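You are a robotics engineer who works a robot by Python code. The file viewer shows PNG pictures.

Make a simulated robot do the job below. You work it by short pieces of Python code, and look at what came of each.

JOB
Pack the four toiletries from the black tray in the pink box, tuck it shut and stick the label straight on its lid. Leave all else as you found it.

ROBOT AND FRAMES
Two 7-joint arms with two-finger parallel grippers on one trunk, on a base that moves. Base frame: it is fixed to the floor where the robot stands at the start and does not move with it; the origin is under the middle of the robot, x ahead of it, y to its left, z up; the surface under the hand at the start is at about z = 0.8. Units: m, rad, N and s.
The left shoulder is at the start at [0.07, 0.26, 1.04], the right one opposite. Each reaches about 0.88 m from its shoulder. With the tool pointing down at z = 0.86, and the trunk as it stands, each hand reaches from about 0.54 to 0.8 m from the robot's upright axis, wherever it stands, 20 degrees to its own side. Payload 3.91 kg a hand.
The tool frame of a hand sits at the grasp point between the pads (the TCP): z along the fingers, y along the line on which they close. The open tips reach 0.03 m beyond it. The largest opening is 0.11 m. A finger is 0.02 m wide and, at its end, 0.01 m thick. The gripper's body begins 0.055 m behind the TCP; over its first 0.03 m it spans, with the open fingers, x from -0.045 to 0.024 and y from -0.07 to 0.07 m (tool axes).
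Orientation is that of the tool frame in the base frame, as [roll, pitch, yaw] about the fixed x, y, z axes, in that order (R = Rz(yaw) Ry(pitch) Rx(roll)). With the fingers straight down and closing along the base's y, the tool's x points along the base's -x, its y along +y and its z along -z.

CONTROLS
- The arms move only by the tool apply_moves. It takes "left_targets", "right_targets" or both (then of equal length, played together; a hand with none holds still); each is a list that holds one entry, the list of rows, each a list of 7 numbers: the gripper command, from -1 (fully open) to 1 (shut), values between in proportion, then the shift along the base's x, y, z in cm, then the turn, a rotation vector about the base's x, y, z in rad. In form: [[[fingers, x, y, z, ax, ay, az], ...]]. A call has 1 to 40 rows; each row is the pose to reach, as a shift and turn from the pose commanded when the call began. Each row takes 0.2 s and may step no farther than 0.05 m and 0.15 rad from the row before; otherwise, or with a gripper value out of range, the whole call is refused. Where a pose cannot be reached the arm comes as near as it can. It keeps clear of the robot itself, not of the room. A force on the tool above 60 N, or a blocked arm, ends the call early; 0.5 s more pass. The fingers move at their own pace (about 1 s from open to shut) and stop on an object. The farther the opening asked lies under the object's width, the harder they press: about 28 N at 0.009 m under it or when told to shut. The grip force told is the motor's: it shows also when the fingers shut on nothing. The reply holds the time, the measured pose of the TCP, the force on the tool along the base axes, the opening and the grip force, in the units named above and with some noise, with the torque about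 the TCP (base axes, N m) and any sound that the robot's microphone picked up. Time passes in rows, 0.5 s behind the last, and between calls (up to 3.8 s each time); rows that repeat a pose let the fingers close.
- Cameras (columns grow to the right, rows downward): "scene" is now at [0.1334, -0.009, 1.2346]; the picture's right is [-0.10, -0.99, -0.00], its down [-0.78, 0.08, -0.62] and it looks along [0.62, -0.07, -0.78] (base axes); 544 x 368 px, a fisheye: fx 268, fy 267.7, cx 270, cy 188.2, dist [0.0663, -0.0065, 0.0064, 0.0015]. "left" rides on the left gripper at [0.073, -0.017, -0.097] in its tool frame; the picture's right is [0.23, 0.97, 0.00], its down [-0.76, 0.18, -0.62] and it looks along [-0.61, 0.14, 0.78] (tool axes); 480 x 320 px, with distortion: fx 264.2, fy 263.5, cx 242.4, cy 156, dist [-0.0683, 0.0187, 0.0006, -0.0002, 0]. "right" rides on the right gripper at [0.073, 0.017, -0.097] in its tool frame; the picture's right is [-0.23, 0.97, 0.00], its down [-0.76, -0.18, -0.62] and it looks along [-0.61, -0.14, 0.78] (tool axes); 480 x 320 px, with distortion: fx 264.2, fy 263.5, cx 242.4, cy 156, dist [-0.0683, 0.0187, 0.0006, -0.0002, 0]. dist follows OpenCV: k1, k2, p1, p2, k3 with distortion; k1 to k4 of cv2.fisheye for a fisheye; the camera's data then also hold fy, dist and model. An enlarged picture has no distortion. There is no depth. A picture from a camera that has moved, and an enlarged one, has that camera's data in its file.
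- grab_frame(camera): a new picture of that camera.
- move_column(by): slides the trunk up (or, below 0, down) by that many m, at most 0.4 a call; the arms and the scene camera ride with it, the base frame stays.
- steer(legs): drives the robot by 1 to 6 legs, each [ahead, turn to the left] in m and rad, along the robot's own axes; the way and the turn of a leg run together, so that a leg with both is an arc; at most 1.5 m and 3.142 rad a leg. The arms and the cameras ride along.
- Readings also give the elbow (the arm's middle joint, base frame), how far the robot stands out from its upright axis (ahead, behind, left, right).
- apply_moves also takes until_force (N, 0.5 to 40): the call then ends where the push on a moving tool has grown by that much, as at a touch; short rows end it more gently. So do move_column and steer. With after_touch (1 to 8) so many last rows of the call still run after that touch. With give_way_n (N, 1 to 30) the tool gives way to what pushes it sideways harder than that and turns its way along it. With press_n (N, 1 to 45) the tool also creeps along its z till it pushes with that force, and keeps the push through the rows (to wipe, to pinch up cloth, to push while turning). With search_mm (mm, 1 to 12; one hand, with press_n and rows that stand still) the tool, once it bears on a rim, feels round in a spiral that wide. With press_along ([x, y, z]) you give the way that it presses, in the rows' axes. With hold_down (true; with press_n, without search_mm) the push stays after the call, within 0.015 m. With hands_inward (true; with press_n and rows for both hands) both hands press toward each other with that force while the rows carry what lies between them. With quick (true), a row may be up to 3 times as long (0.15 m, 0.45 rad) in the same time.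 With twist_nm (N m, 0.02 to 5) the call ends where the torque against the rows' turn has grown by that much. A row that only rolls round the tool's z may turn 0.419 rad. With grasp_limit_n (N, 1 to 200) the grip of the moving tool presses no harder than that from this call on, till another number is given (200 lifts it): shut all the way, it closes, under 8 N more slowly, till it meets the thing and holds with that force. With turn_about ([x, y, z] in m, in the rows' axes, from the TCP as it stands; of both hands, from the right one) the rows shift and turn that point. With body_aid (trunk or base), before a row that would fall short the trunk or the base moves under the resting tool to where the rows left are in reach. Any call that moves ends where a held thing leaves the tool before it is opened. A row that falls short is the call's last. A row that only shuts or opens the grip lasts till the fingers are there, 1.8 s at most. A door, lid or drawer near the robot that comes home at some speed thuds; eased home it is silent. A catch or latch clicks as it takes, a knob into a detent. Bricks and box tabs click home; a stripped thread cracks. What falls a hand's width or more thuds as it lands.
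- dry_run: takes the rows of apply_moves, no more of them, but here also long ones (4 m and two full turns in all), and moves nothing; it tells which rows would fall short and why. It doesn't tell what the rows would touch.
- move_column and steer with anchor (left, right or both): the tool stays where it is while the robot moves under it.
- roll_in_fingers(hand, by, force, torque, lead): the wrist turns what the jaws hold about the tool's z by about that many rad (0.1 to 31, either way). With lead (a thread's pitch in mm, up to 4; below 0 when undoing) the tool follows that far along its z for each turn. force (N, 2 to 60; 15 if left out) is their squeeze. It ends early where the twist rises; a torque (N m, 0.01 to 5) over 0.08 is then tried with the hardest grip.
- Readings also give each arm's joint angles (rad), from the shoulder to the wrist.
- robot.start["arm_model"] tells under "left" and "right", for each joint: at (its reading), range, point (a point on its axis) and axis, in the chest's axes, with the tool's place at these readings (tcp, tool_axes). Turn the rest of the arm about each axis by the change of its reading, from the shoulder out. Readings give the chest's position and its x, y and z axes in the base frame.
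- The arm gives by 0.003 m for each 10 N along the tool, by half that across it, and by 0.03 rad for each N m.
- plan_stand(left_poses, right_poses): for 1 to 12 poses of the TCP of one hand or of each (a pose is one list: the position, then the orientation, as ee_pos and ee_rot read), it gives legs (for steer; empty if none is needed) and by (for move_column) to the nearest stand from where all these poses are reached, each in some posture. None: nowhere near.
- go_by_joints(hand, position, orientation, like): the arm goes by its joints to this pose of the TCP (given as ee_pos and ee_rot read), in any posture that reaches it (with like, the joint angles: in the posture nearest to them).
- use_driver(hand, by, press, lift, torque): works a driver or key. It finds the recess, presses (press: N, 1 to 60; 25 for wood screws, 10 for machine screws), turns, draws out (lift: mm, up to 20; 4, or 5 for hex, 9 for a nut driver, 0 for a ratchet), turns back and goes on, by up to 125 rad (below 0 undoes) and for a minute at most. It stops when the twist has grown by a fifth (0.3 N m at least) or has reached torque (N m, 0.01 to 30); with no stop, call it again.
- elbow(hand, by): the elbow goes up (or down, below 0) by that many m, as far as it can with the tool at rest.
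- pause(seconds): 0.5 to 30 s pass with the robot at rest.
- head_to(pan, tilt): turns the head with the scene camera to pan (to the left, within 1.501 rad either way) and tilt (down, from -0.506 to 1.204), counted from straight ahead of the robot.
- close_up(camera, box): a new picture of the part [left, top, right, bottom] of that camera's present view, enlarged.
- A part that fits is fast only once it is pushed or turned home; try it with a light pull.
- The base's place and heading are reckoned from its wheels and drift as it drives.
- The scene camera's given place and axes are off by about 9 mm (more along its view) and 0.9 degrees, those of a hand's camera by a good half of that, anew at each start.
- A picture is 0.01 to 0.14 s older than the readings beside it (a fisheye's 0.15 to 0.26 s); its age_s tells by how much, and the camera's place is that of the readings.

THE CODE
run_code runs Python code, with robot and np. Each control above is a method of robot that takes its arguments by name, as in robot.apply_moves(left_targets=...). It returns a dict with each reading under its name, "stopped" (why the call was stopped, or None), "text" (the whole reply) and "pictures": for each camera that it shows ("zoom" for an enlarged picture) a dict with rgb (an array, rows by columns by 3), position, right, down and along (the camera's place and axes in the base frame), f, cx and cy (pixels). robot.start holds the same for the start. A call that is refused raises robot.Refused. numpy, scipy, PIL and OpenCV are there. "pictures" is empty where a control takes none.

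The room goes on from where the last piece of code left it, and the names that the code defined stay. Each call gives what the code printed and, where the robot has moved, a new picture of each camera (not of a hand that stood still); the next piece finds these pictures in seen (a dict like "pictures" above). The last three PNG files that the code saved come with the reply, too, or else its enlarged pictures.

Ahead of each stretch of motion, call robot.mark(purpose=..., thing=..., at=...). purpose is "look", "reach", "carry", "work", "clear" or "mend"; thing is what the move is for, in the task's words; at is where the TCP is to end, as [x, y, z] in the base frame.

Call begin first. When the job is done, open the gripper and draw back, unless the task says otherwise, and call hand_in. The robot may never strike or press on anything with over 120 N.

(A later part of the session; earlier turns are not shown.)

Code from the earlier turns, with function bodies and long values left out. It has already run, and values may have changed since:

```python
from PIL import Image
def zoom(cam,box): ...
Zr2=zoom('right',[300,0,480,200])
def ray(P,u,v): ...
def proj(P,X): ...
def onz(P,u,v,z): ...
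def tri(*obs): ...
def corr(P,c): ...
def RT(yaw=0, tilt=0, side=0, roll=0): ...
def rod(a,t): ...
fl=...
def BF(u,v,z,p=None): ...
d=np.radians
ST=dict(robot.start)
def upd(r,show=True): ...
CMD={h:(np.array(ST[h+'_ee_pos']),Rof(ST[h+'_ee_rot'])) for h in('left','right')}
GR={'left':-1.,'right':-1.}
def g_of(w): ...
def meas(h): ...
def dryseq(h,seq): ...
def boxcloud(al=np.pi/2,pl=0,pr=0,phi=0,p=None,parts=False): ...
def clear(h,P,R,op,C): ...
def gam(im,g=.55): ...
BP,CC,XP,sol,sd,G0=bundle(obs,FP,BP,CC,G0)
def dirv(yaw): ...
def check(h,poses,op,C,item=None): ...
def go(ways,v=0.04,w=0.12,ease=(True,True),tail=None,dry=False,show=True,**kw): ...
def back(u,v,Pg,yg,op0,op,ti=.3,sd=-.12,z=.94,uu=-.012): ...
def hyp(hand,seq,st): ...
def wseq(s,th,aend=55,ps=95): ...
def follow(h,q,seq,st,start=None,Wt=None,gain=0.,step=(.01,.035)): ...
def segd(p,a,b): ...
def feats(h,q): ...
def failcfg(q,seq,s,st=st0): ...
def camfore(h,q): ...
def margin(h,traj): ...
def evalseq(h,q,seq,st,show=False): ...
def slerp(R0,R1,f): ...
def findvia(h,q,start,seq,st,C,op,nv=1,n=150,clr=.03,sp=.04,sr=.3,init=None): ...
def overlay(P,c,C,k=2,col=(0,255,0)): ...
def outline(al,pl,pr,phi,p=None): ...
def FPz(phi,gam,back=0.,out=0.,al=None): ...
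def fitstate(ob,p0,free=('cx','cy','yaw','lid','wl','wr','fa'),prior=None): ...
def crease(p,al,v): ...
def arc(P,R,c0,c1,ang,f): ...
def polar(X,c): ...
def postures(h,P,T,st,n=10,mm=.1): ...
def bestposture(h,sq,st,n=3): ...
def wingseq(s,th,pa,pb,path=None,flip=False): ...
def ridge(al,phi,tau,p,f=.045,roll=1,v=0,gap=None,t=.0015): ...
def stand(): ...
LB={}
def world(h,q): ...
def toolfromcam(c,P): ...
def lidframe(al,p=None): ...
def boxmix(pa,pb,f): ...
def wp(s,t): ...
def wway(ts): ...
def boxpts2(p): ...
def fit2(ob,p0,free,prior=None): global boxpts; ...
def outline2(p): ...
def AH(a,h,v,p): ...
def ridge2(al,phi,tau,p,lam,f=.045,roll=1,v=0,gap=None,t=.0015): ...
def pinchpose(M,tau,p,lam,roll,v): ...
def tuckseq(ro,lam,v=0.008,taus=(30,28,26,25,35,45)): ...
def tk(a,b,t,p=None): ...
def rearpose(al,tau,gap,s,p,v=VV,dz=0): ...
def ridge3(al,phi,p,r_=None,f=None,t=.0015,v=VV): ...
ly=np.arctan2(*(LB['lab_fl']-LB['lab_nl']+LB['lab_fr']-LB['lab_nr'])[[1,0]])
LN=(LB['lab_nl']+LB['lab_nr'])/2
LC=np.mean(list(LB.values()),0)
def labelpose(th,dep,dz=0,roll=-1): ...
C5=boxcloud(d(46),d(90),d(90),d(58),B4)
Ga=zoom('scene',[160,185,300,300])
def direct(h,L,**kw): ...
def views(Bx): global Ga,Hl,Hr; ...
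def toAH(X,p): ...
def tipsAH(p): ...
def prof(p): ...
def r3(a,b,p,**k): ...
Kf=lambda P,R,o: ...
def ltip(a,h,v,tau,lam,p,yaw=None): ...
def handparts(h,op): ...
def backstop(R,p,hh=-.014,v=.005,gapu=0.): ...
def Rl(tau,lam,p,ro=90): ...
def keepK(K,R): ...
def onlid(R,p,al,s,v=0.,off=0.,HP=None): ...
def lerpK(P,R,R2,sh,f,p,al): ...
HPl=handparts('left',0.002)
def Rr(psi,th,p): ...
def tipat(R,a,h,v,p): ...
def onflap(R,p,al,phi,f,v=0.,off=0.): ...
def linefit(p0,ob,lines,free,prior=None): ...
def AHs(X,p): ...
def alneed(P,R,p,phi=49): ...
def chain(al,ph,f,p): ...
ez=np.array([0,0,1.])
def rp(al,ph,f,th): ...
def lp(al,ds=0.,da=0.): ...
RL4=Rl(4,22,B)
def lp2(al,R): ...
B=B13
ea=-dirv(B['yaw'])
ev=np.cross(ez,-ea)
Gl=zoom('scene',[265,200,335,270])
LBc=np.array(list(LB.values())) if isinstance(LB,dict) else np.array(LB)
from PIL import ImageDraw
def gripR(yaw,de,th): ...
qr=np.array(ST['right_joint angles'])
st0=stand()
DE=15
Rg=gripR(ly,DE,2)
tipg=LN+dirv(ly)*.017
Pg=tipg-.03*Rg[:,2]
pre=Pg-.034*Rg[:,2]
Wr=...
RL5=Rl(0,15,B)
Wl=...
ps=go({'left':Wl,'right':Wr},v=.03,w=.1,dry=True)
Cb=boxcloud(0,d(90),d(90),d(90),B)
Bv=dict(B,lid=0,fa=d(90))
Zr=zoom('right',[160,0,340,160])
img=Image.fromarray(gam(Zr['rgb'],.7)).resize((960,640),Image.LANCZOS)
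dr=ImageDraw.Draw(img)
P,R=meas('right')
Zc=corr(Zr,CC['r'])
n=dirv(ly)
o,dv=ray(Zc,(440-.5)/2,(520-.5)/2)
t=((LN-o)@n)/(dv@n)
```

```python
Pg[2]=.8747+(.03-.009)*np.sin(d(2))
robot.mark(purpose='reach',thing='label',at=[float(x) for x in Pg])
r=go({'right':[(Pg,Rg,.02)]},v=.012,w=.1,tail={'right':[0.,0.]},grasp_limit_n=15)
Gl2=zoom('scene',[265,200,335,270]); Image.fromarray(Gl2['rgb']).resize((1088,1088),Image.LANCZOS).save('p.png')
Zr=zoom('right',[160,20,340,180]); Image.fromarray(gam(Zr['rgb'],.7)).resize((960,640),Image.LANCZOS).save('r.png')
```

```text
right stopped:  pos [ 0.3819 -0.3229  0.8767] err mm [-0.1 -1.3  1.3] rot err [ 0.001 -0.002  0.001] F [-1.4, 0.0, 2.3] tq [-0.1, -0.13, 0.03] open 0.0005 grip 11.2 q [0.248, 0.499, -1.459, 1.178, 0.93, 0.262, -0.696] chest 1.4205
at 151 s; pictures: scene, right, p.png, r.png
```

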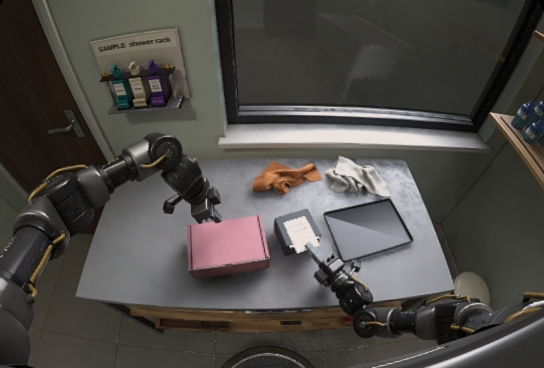

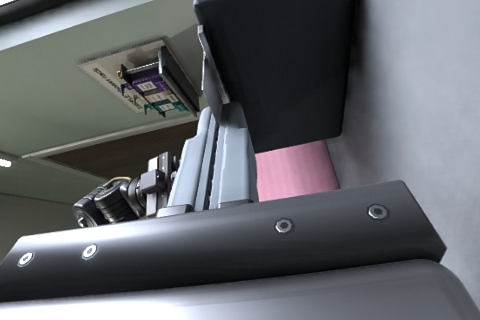

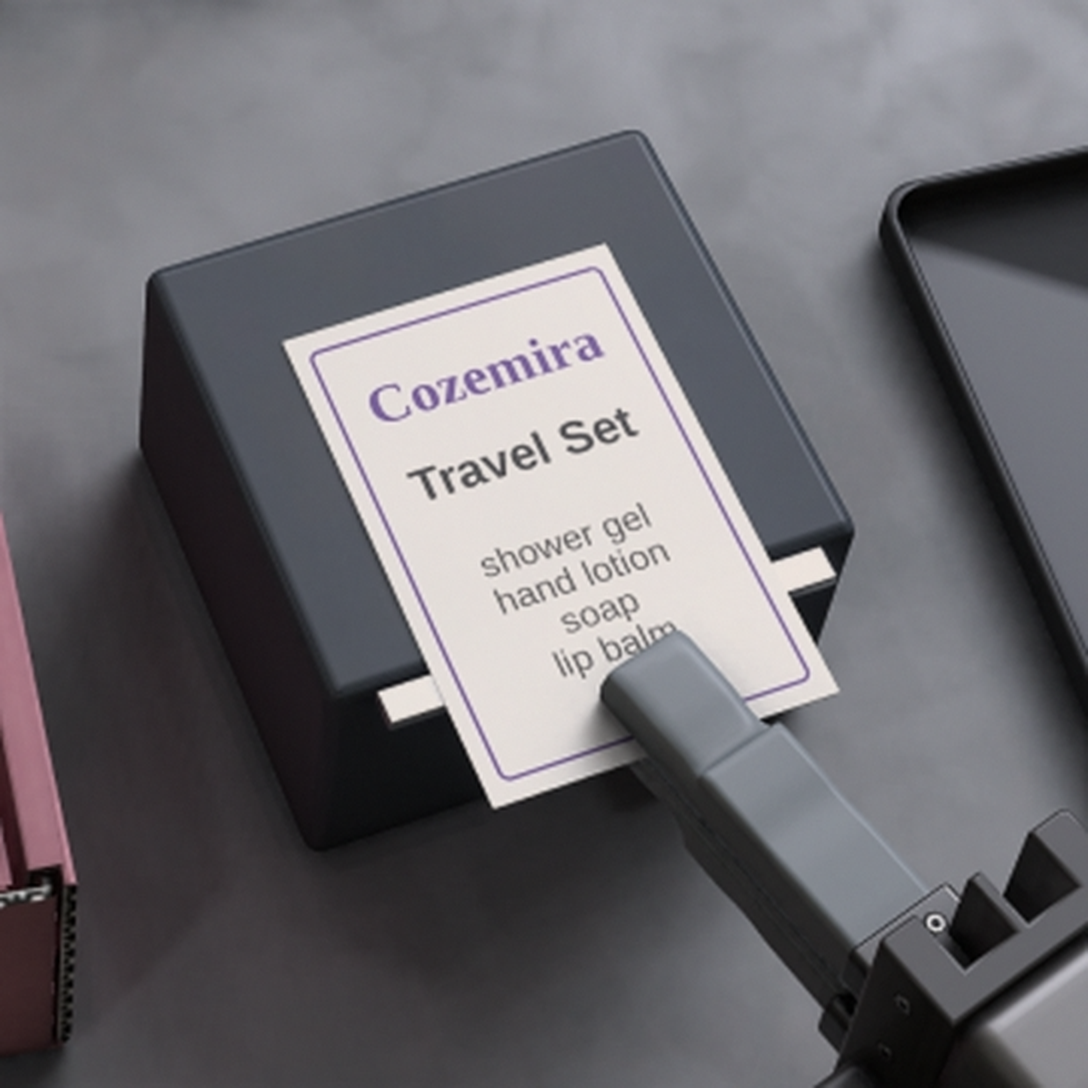

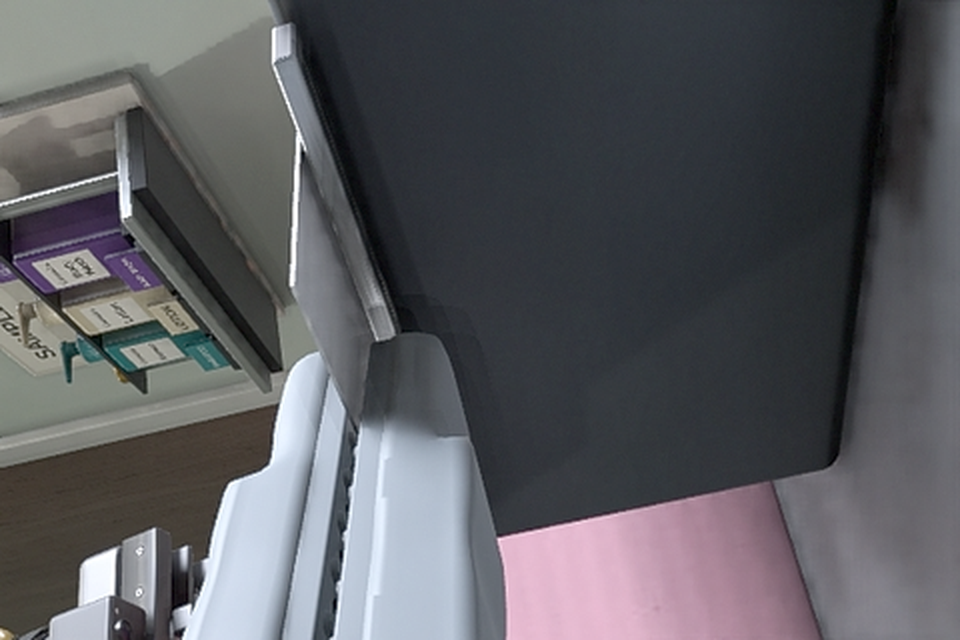

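```python
Pm,Rm_=meas('right'); LT={k:Rm_.T@(np.array([v[0],v[1],.8757])-Pm) for k,v in LB.items()}
Kg=Rg.T@(LN+dirv(ly)*.009-Pg); Kg[1]=0; G0=Pg+Rg@Kg
def lab(G,yaw,th): R=gripR(yaw,DE,th); return (G-R@Kg,R,None)
Wr=[lab(G0-dirv(ly)*.008+ez*.010,ly,6),lab(G0-dirv(ly)*.016+ez*.028,ly,9),lab(G0-dirv(ly)*.016+ez*.05+[0,.01,0],ly,8)]
robot.mark(purpose='carry',thing='label',at=[float(x) for x in Wr[-1][0]])
r=go({'right':Wr},v=.005,w=.05,until_force=10)
Gl2=zoom('scene',[265,200,335,270]); Image.fromarray(Gl2['rgb']).resize((1088,1088),Image.LANCZOS).save('p.png')
Zr=zoom('right',[130,0,370,180]); Image.fromarray(gam(Zr['rgb'],.7)).resize((960,640),Image.LANCZOS).save('r.png')
```

```text
right stopped:  pos [ 0.365  -0.3105  0.9294] err mm [-1.3 -0.4  1.8] rot err [ 0.005 -0.001  0.002] F [0.3, -0.2, -0.3] tq [-0.02, -0.02, -0.02] open 0.0005 grip 11.1 q [0.284, 0.665, -1.522, 1.592, 0.867, -0.007, -0.841] chest 1.4218
at 155 s; pictures: scene, right, p.png, r.png
```

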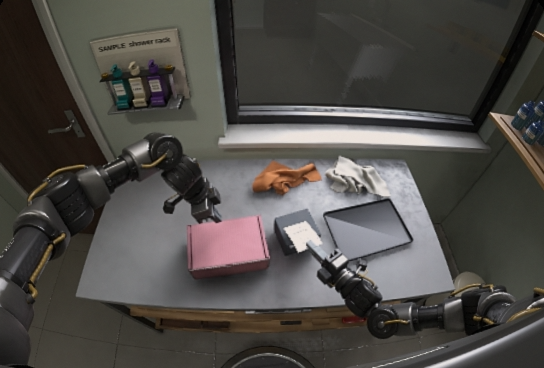

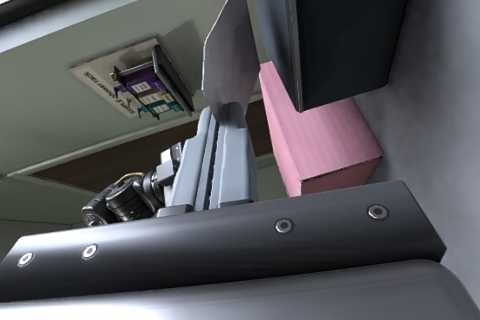

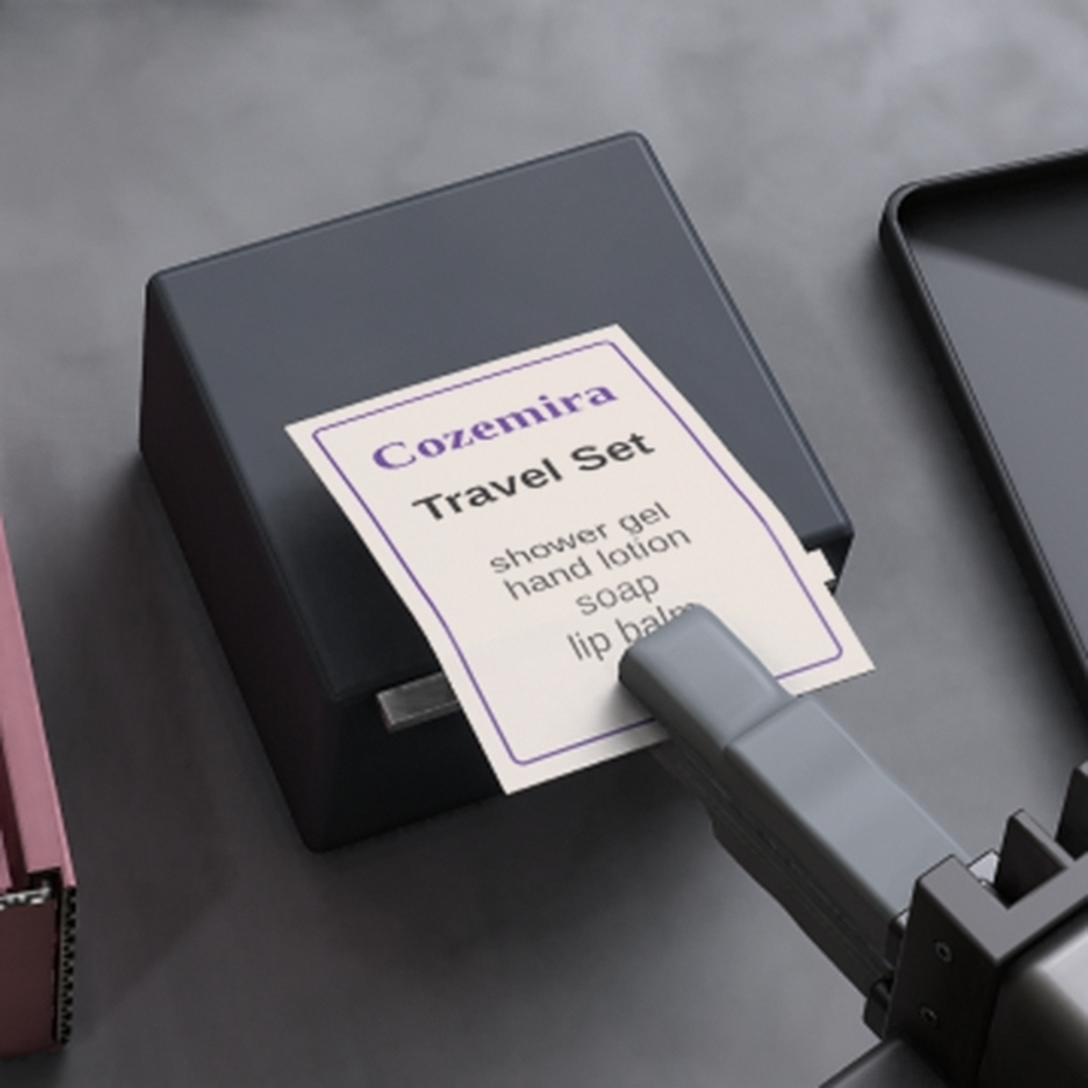

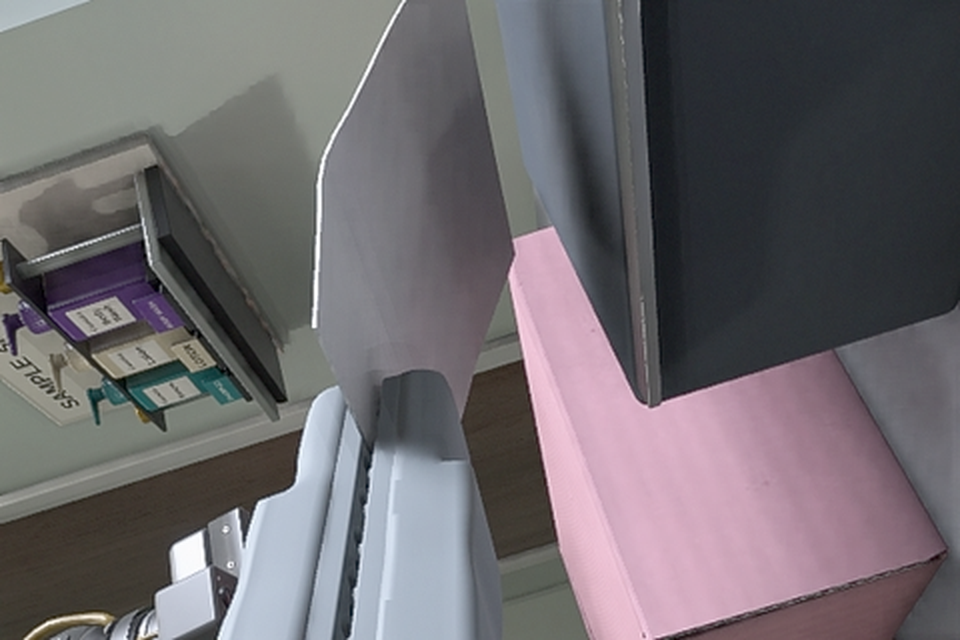

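```python
print(Zr['rgb'].shape,Gl2['rgb'].shape)
def px(u,v): return (u-.5)/2,(v-.5)/2
Sc=corr(Gl2,CC['s']); Rc=corr(Zr,CC['r'])
Hr=robot.grab_frame(camera='right')['pictures']['right']
fl=tri([(Sc,*px(285,427)),(Rc,*px(515,257))]); nr=tri([(Sc,*px(876,669)),(Rc,*px(315,327))]); print(fl,nr)
Pm,Rm_=meas('right'); print({k:(Pm+Rm_@v).round(4) for k,v in LT.items()})
Zr2=zoom('right',[160,-1+1,300,94]); Image.fromarray(gam(Zr2['rgb'],.7)).resize((960,640),Image.LANCZOS).save('r.png')
Hl=robot.grab_frame(camera='left')['pictures']['left']; Zl=zoom('left',[90,140,240,240]); Image.fromarray(Zl['rgb']).resize((960,640),Image.LANCZOS).save('o.png')
```

```text
(320, 480, 3) (544, 544, 3)
Traceback (most recent call last):
  File "code117", line 5, in <module>
    fl=tri([(Sc,*px(285,427)),(Rc,*px(515,257))]); nr=tri([(Sc,*px(876,669)),(Rc,*px(315,327))]); print(fl,nr)
  File "code4", line 27, in tri
    for P,u,v in obs:
        ^^^^^
ValueError: not enough values to unpack (expected 3, got 2)
at 155 s; pictures: none, as the robot has not moved
```

```python
def tri2(obs):
    A=np.zeros((3,3)); b=np.zeros(3); rs=[ray(P,u,v) for P,u,v in obs]
    for o,dv in rs: M=np.eye(3)-np.outer(dv,dv); A+=M; b+=M@o
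    X=np.linalg.solve(A,b); return X,[round(float(np.linalg.norm(np.cross(X-o,dv))),4) for o,dv in rs]
fl=tri2([(Sc,*px(285,427)),(Rc,*px(515,257))]); nr=tri2([(Sc,*px(876,669)),(Rc,*px(315,327))]); print(fl,nr)
Pm,Rm_=meas('right'); print({k:(Pm+Rm_@v).round(4) for k,v in LT.items()})
for nm,(u,v),z in(('fl',(285,427),fl[0][2]),('fr',(617,324),fl[0][2]),('nr',(876,669),nr[0][2]),('nl',(507,795),nr[0][2])): print(nm,onz(Sc,*px(u,v),z).round(4))
Zr2=zoom('right',[160,0,300,94]); Image.fromarray(gam(Zr2['rgb'],.7)).resize((960,640),Image.LANCZOS).save('r.png')
Zl=zoom('left',[90,140,240,240]); Image.fromarray(Zl['rgb']).resize((960,640),Image.LANCZOS).save('o.png')
```

```text
(array([ 0.4861, -0.2753,  0.8895]), [0.0012, 0.0012]) (array([ 0.3745, -0.341 ,  0.9274]), [0.0011, 0.0011])
{'lab_fl': array([ 0.4934, -0.2752,  0.9152]), 'lab_fr': array([ 0.4861, -0.3509,  0.915 ]), 'lab_nr': array([ 0.374 , -0.3402,  0.927 ]), 'lab_nl': array([ 0.3811, -0.2649,  0.9273])}
fl [ 0.4869 -0.2763  0.8895]
fr [ 0.4797 -0.3514  0.8895]
nr [ 0.3751 -0.3421  0.9274]
nl [ 0.382  -0.2665  0.9274]
at 155 s; pictures: r.png, o.png
```

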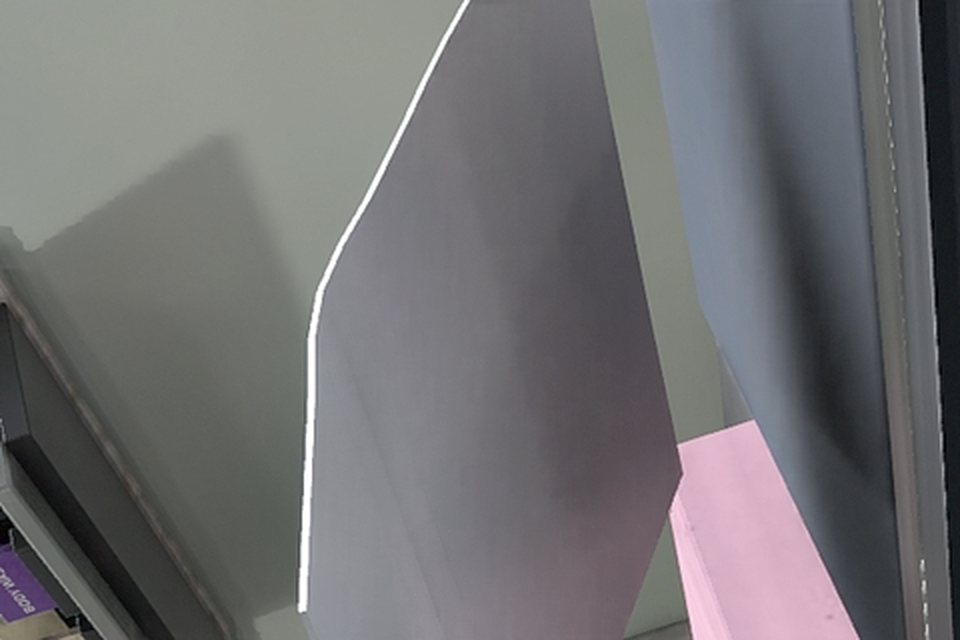

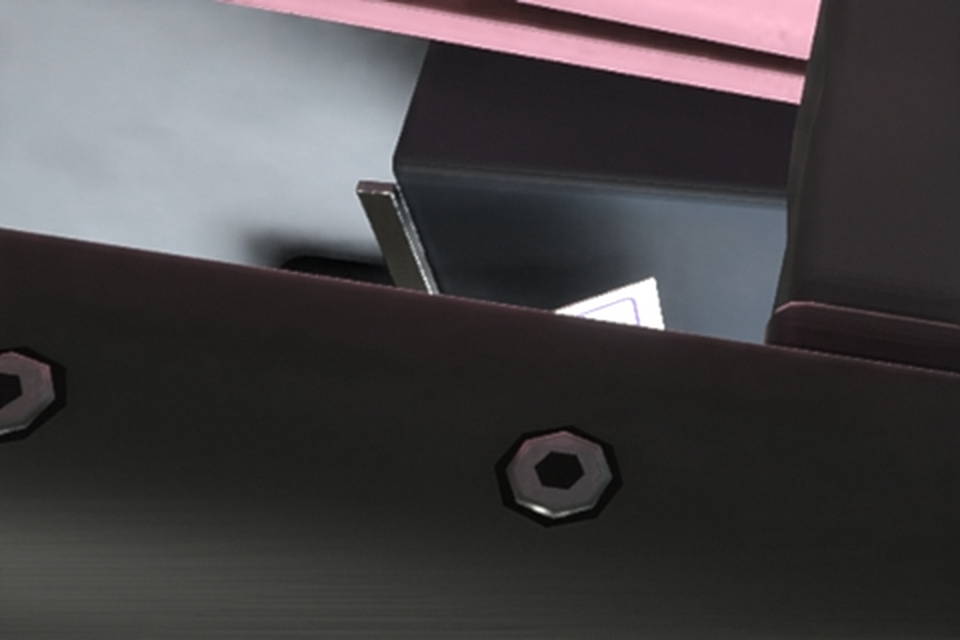

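```python
ob=[('s',Ga,'BLt',255/2,386/2,1),('s',Ga,'BRt',796/2,305/2,1),('s',Ga,'FRt',860/2,623/2,1),('s',Ga,'FRb',856/2,701/2,1),('s',Ga,'FLt',250/2,731/2,1),('s',Ga,'FLb',299/2,802/2,1)]
B14=linefit(B,ob,[],('cx','cy','yaw')); B=dict(B14,lid=0.); ea=-dirv(B['yaw']); ev=np.cross(ez,-ea)
def Gat(a_near,z,v=.0015): X=AH(a_near-.009,0,v,B); X[2]=z; return X
Gc=CMD['right'][0]+CMD['right'][1]@Kg; Gh=Gat(.126,.9215)
Wr=[lab(Gc+(Gh-Gc)*.22+ez*.009,ly+(B['yaw']-ly)*.2,4),lab(Gc+(Gh-Gc)*.8+ez*.012,ly+(B['yaw']-ly)*.85,3),lab(Gh,B['yaw'],3)]
robot.mark(purpose='carry',thing='label',at=[float(x) for x in Wr[-1][0]])
r=go({'right':Wr},v=.026,w=.08)
Ga=zoom('scene',[180,200,290,290]); Hl=robot.grab_frame(camera='left')['pictures']['left']; Hr=robot.grab_frame(camera='right')['pictures']['right']
Image.fromarray(Ga['rgb']).resize((1088,1088),Image.LANCZOS).save('p.png'); Image.fromarray(overlay(Hl,'l',outline2(B),2)).save('o.png'); Image.fromarray(gam(Hr['rgb'],.7)).resize((960,640),Image.LANCZOS).save('r.png')
```

```text
{'cx': 0.5212, 'cy': -0.0993, 'yaw': -14.4} res [-0.1  0.4  0.  -0.  -0.2 -0.   0.4  0.1  0.3 -0.5 -0.4  0.1]
right stopped:  pos [ 0.4601 -0.091   0.9232] err mm [ 1.  -1.2  0.6] rot err [0.002 0.004 0.003] F [0.6, -0.2, 0.4] tq [-0.04, 0.01, -0.03] open 0.0005 grip 11.1 q [0.236, -0.021, -1.456, 1.096, 1.026, -0.044, -1.072] chest 1.4227
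at 157 s; pictures: scene, right, p.png, o.png, r.png
```

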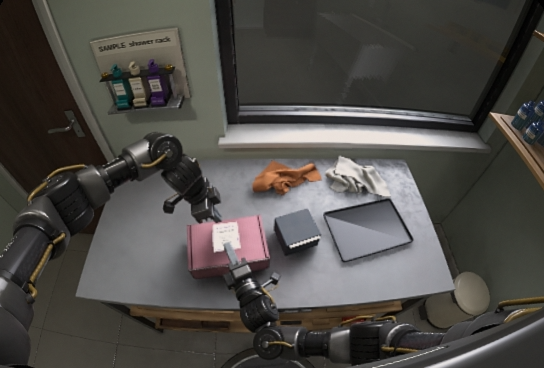

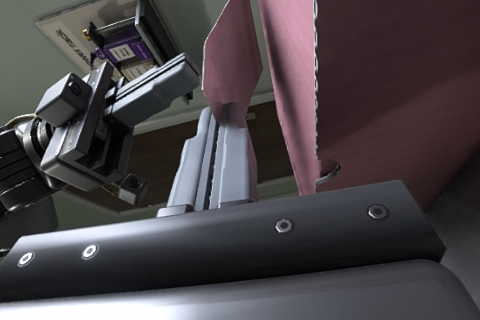

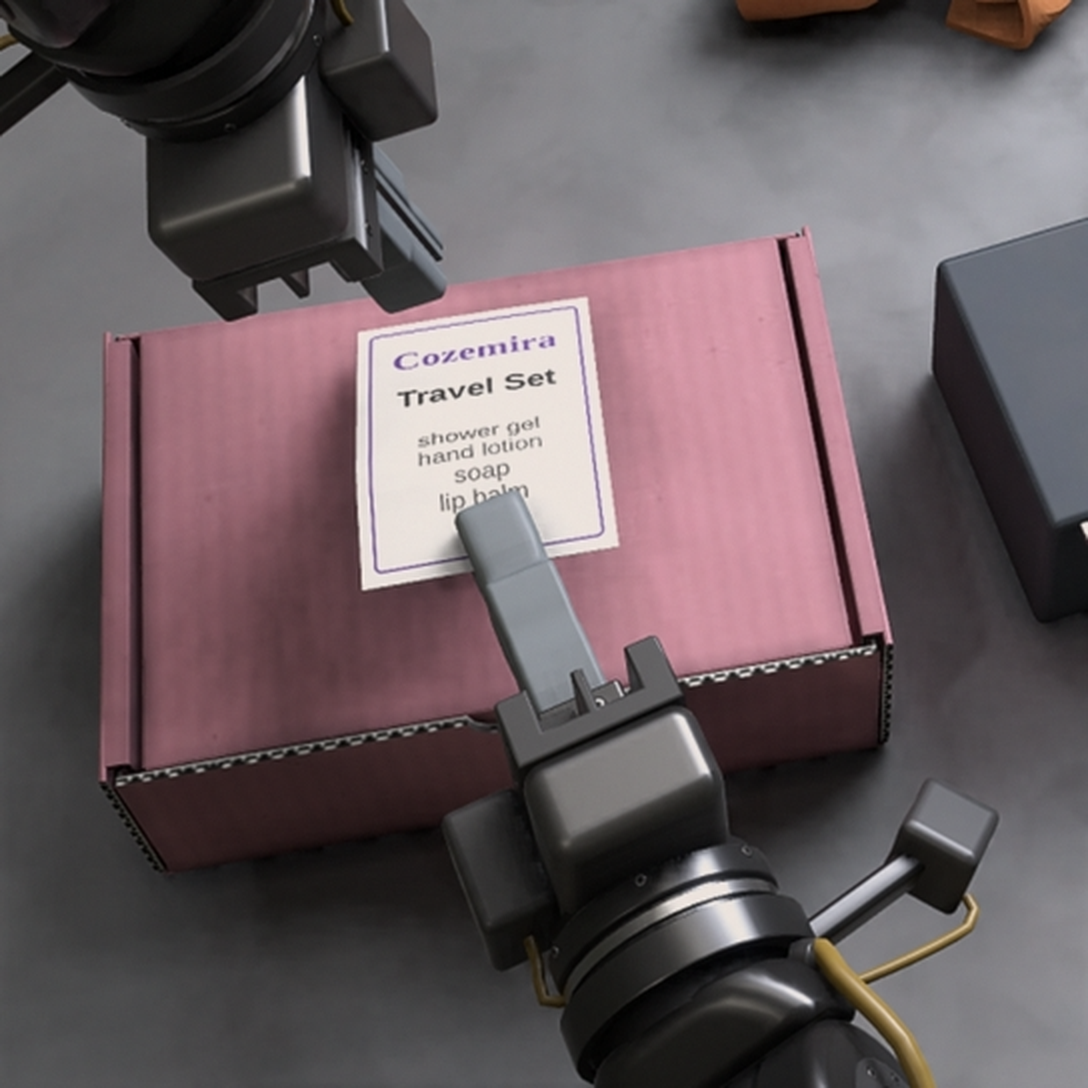

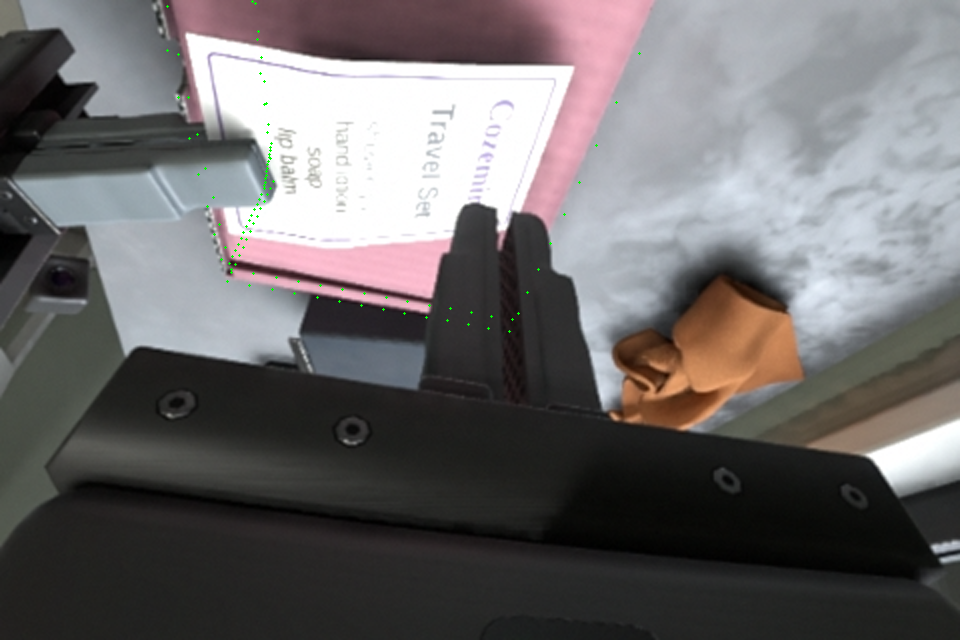

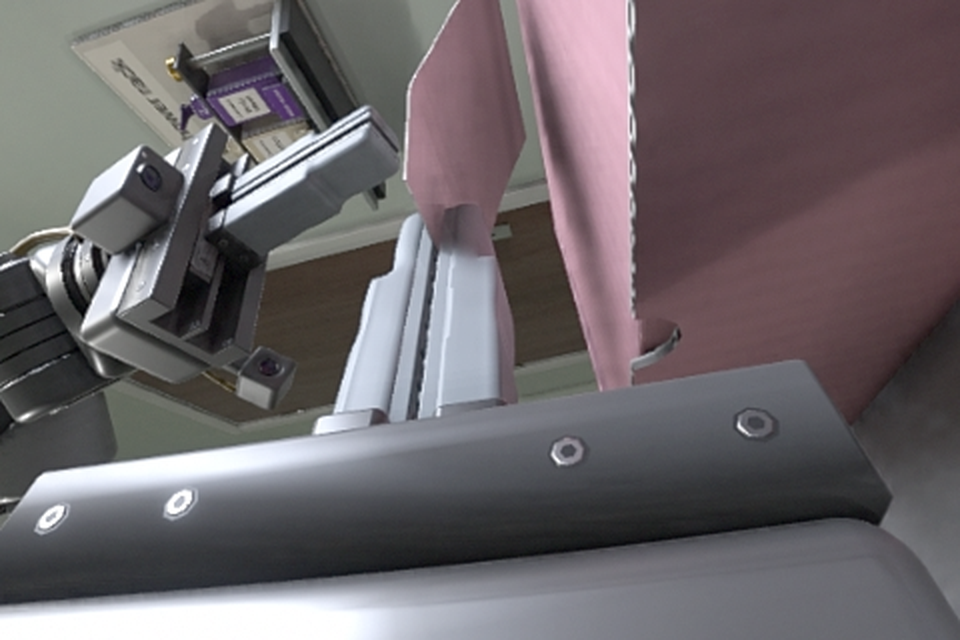

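```python
Sc=corr(Ga,CC['s']); Lc=corr(Hl,CC['l']); Rc=corr(Hr,CC['r'])
fl=tri2([(Sc,*px(358,331)),(Lc,*px(574,66)),(Rc,*px(526,137))]); nl=tri2([(Sc,*px(362,590)),(Lc,*px(186,33))]); nr=tri2([(Sc,*px(620,547)),(Lc,*px(229,235)),(Rc,*px(404,179))])
for n,(X,e) in(('fl',fl),('nl',nl),('nr',nr)): print(n,toAH(X,B).round(4),e)
zf,zn=fl[0][2],nr[0][2]
Q={n:toAH(onz(Sc,*px(u,v),z),B) for n,(u,v),z in(('fl',(358,331),zf),('fr',(587,297),zf),('nl',(362,590),zn),('nr',(620,547),zn),('h0L',(141,336),.886),('h0R',(778,238),.886),('h1L',(142,768),.8825),('h1R',(851,646),.8825))}
for n in Q: print(n,Q[n].round(4))
ang=lambda a,b: round(float(np.degrees(np.arctan2(-(Q[a][0]-Q[b][0]),Q[a][2]-Q[b][2]))),2)
print('cross edges: far',ang('fl','fr'),'near',ang('nl','nr'),'hinge',ang('h0L','h0R'),'front',ang('h1L','h1R'))
an2=lambda a,b: round(float(np.degrees(np.arctan2(Q[a][2]-Q[b][2],-(Q[a][0]-Q[b][0])))),2)
print('long edges',an2('fl','nl'),an2('fr','nr'),'lid',an2('h0L','h1L'),an2('h0R','h1R'))
```

```text
fl [0.0179 0.0065 0.0376] [0.0027, 0.0015, 0.0014]
nl [0.1246 0.0354 0.0366] [0.0016, 0.0016]
nr [ 0.1258  0.0371 -0.0389] [0.0028, 0.0011, 0.0023]
fl [0.0164 0.0065 0.0352]
fr [ 0.0169  0.0065 -0.0407]
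nl [0.1243 0.0371 0.0351]
nr [ 0.1244  0.0371 -0.0413]
h0L [0.0019 0.0009 0.1069]
h0R [ 0.0016  0.0009 -0.1078]
h1L [ 0.1499 -0.0026  0.1074]
h1R [ 0.1504 -0.0026 -0.1067]
cross edges: far 0.38 near 0.04 hinge -0.08 front 0.14
long edges 0.07 0.3 lid -0.2 -0.42
at 157 s; pictures: none, as the robot has not moved
```

```python
ql=np.array(ST['left_joint angles']); st0=stand()
for tau,lam in((-4,5),(-4,10),(-4,15),(0,5)):
    Rt=Rl(tau,lam,B); print(tau,lam,evalseq('left',ql,[(tipat(Rt,.032,0,0,B),Rt),(tipat(Rt,.125,0,0,B),Rt),(tipat(Rt,.1,.08,.05,B),Rt)],st0))
RL6=Rl(-3,8,B)
Wr=[lab(Gat(.1265,.9165,.003),B['yaw'],3.5),lab(Gat(.1292,.906,.003),B['yaw'],5),lab(Gat(.1305,.8985,.003),B['yaw'],6)]
Wl=[(tipat(RL6,.032,.047,.005,B),slerp(CMD['left'][1],RL6,.4),None),(tipat(RL6,.031,.028,-.002,B),slerp(CMD['left'][1],RL6,.8),None),(tipat(RL6,.031,.013,-.005,B),RL6,None)]
Cb=boxcloud(0,d(90),d(90),d(90),B)
Xr=AHs(handparts('right',.0005)['fingers']@Wr[-1][1].T+Wr[-1][0],B); print('lowest finger point',Xr[Xr[:,1].argmin()].round(4))
print(dryseq('left',[w[:2] for w in Wl]+[(tipat(RL6,.031,0,-.005,B),RL6),(tipat(RL6,.125,0,-.005,B),RL6)]),dryseq('right',[w[:2] for w in Wr]))
```

```text
-4 5 (np.float64(0.00032152097168669513), 5, np.float64(0.166), array([ 1.1507,  0.3479, -1.4322,  1.4833, -1.4654, -0.2927,  1.1627]))
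-4 10 (np.float64(0.05801516596780831), 5, np.float64(0.169), array([ 1.1144,  0.4062, -1.3839,  1.5208, -1.4081, -0.2782,  1.1033]))
-4 15 (np.float64(0.13137595595488483), 5, np.float64(0.173), array([ 1.0849,  0.4622, -1.3564,  1.5513, -1.3347, -0.2461,  1.0433]))
0 5 (np.float64(0.007944476672407275), 5, np.float64(0.165), array([ 1.1325,  0.3659, -1.4234,  1.5591, -1.4581, -0.3777,  1.2103]))
lowest finger point [ 0.1363 -0.0003 -0.0141]
every row is in reach every row is in reach
at 157 s; pictures: scene
```

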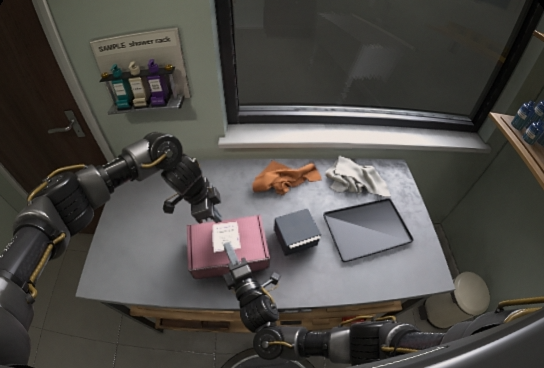

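```python
RL6=Rl(-3,14,B)
Wl=[(tipat(RL6,.033,.047,.004,B),slerp(CMD['left'][1],RL6,.4),None),(tipat(RL6,.034,.028,-.003,B),slerp(CMD['left'][1],RL6,.8),None),(tipat(RL6,.034,.013,-.007,B),RL6,None)]
robot.mark(purpose='carry',thing='label',at=[float(x) for x in Wr[-1][0]])
r=go({'left':Wl,'right':Wr},v=.009,w=.06)
Pd=tipat(RL6,.034,-.004,-.007,B)
robot.mark(purpose='work',thing='label: press its far end on the lid',at=[float(x) for x in Pd])
r=go({'left':[(Pd,RL6,None)]},v=.003,w=.06,ease=(False,False),until_force=4)
P,R=meas('left'); X=AHs(HPl['fingers']@R.T+P,B); print('left lowest',X[X[:,1].argmin()].round(4),'right F',r['right_contact_force'])
Ga=zoom('scene',[180,200,290,290]); Hl=robot.grab_frame(camera='left')['pictures']['left']; Zr=zoom('right',[150,0,360,140])
Image.fromarray(Ga['rgb']).resize((1088,1088),Image.LANCZOS).save('p.png'); Image.fromarray(Hl['rgb']).resize((960,640),Image.LANCZOS).save('o.png'); Image.fromarray(gam(Zr['rgb'],.7)).resize((960,640),Image.LANCZOS).save('r.png')
```

```text
left stopped:  pos [ 0.5636 -0.1104  0.9259] err mm [ 0.8 -0.7 -1.2] rot err [0.002 0.002 0.005] F [0.1, 0.6, 0.4] tq [-0.01, 0.03, 0.01] open 0.0027 grip 0.0 q [1.094, 0.175, -1.461, 0.939, -1.164, -0.171, 0.733] chest 1.4208
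right stopped:  pos [ 0.4556 -0.09    0.9029] err mm [ 0.4 -2.8  2.2] rot err [0.005 0.001 0.004] F [-0.6, 0.3, 0.4] tq [-0.02, 0.0, 0.02] open 0.0005 grip 10.8 q [0.218, -0.035, -1.438, 1.047, 0.993, -0.049, -1.04] chest 1.4208
left stopped: stopped in row 5 (left hand): the force on the tool changed by as much pos [ 0.5634 -0.1091  0.9172] err mm [0.6 0.6 7.1] rot err [0.001 0.003 0.006] F [-0.1, 0.1, 0.3] tq [-0.01, 0.03, 0.0] open 0.0026 grip 0.0 q [1.084, 0.162, -1.47, 0.904, -1.145, -0.164, 0.709] chest 1.4208
left lowest [0.0227 0.0001 0.0033] right F [0.8, -0.1, -0.3]
at 161 s; pictures: scene, right, left, p.png, o.png, r.png
```

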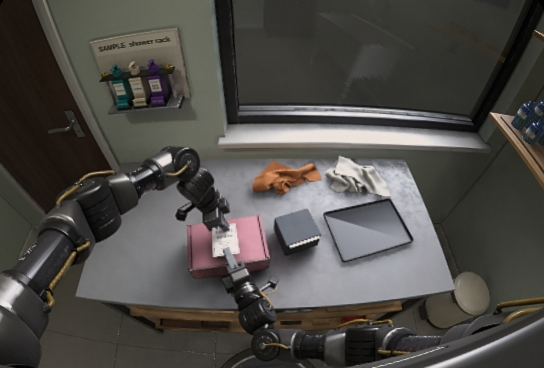

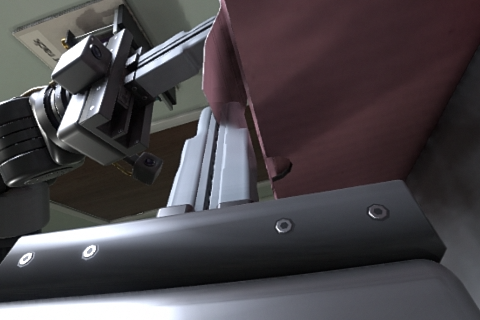

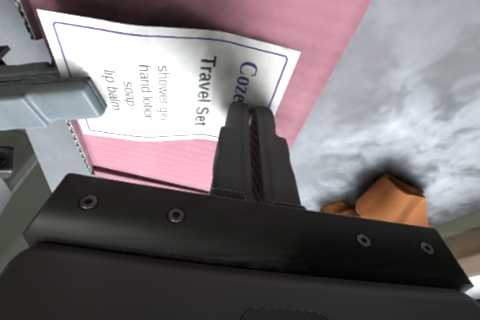

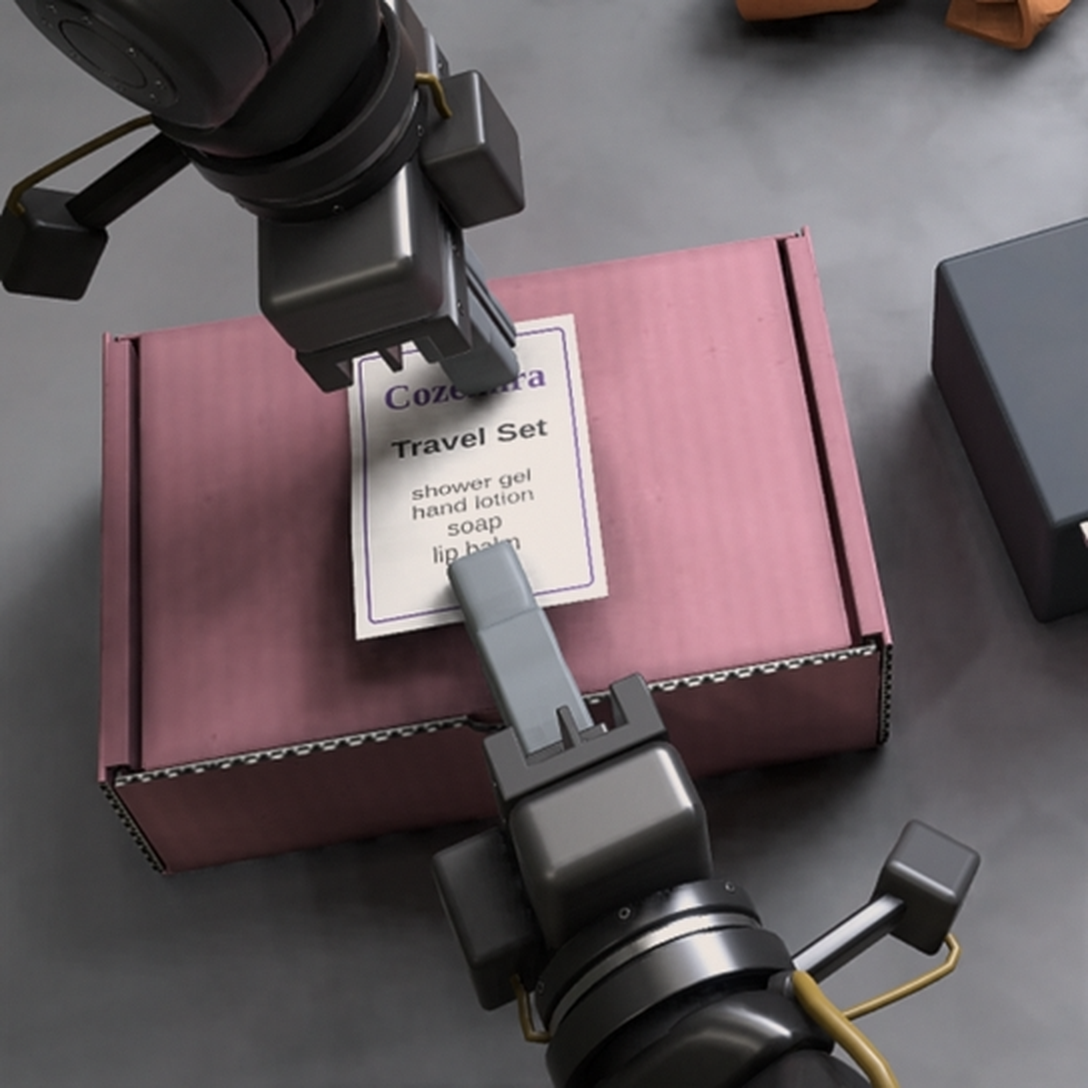

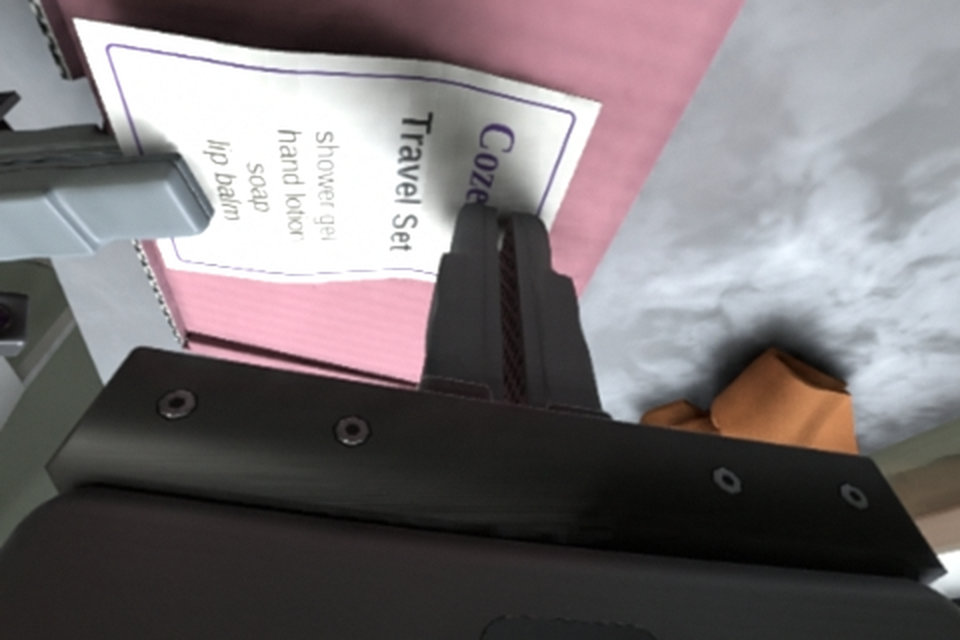

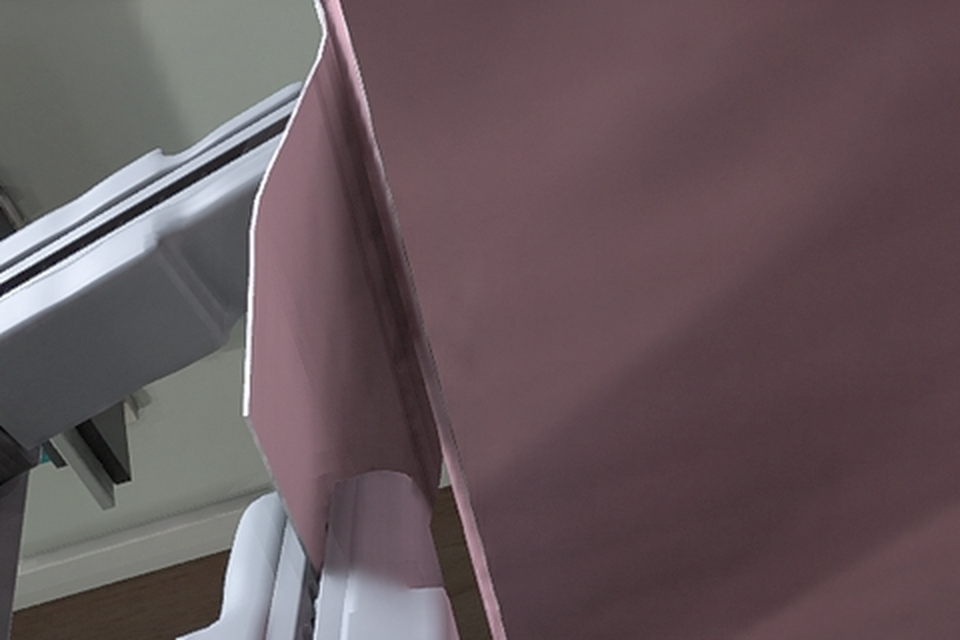

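```python
robot.mark(purpose='work',thing='label: press its far end on the lid',at=[float(x) for x in meas('left')[0]])
r=robot.apply_moves(left_targets=[[[GR['left'],0,0,0,0,0,0]]*4],press_n=5,press_along=[0,0,-1],hold_down=True); upd(r,False); CMD['left']=(meas('left')[0],RL6)
P,R=meas('left'); X=AHs(HPl['fingers']@R.T+P,B); print(r['stopped'],r['left_contact_force'],'left lowest',X[X[:,1].argmin()].round(4))
Pr2,Rr2=CMD['right']
Wr=[(Pr2+ez*.003,Rr2,.012),(Pr2+ez*.0035+ea*.003,Rr2,.012),(Pr2+ez*.005+ea*.03-ev*.003,Rr2,.012),(Pr2+ez*.02+ea*.075-ev*.035,slerp(Rr2,Rr(25,8,B),.8),.03)]
print(evalseq('right',np.array(ST['right_joint angles']),[w[:2] for w in Wr],stand()))
robot.mark(purpose='clear',thing='label',at=[float(x) for x in Wr[-1][0]])
rows=[(Pr2+ez*.002,Rr2,.012),(Pr2+ez*.0035,Rr2,.012),(Pr2+ez*.004+ea*.002,Rr2,.012),(Pr2+ez*.0045+ea*.009,Rr2,.012),(Pr2+ez*.005+ea*.019-ev*.001,Rr2,.012),(Pr2+ez*.006+ea*.032-ev*.004,Rr2,.012),(Pr2+ez*.010+ea*.048-ev*.013,slerp(Rr2,Wr[-1][1],.3),.015),(Pr2+ez*.016+ea*.064-ev*.026,slerp(Rr2,Wr[-1][1],.7),.025),(Pr2+ez*.019+ea*.073-ev*.033,slerp(Rr2,Wr[-1][1],.95),.03),Wr[-1]]
r=direct('right',rows); print(r['left_contact_force'],r['left_ee_pos'])
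Ga=zoom('scene',[180,200,290,290]); Hl=robot.grab_frame(camera='left')['pictures']['left']; Zr=zoom('right',[150,0,360,140])
Image.fromarray(Ga['rgb']).resize((1088,1088),Image.LANCZOS).save('p.png'); Image.fromarray(Hl['rgb']).resize((960,640),Image.LANCZOS).save('o.png'); Image.fromarray(gam(Zr['rgb'],.7)).resize((960,640),Image.LANCZOS).save('r.png')
```

```text
None [-0.9, 0.8, 6.0] left lowest [ 0.023  -0.0011  0.0022]
(np.float64(0.1608970285129224), 2, np.float64(0.178), array([ 0.1753,  0.2142, -1.5767,  1.4559,  1.0121, -0.1174, -1.1915]))
right None pos [ 0.3737 -0.1037  0.9222] err [-0.1 -1.2  1.5] F [-1.3, 1.3, 0.3] tq [0.0, 0.0, 0.02] open 0.0304 grip 0.2
[-1.1, 1.6, 5.5] [0.563, -0.1102, 0.916]
at 164 s; pictures: scene, right, p.png, o.png, r.png
```

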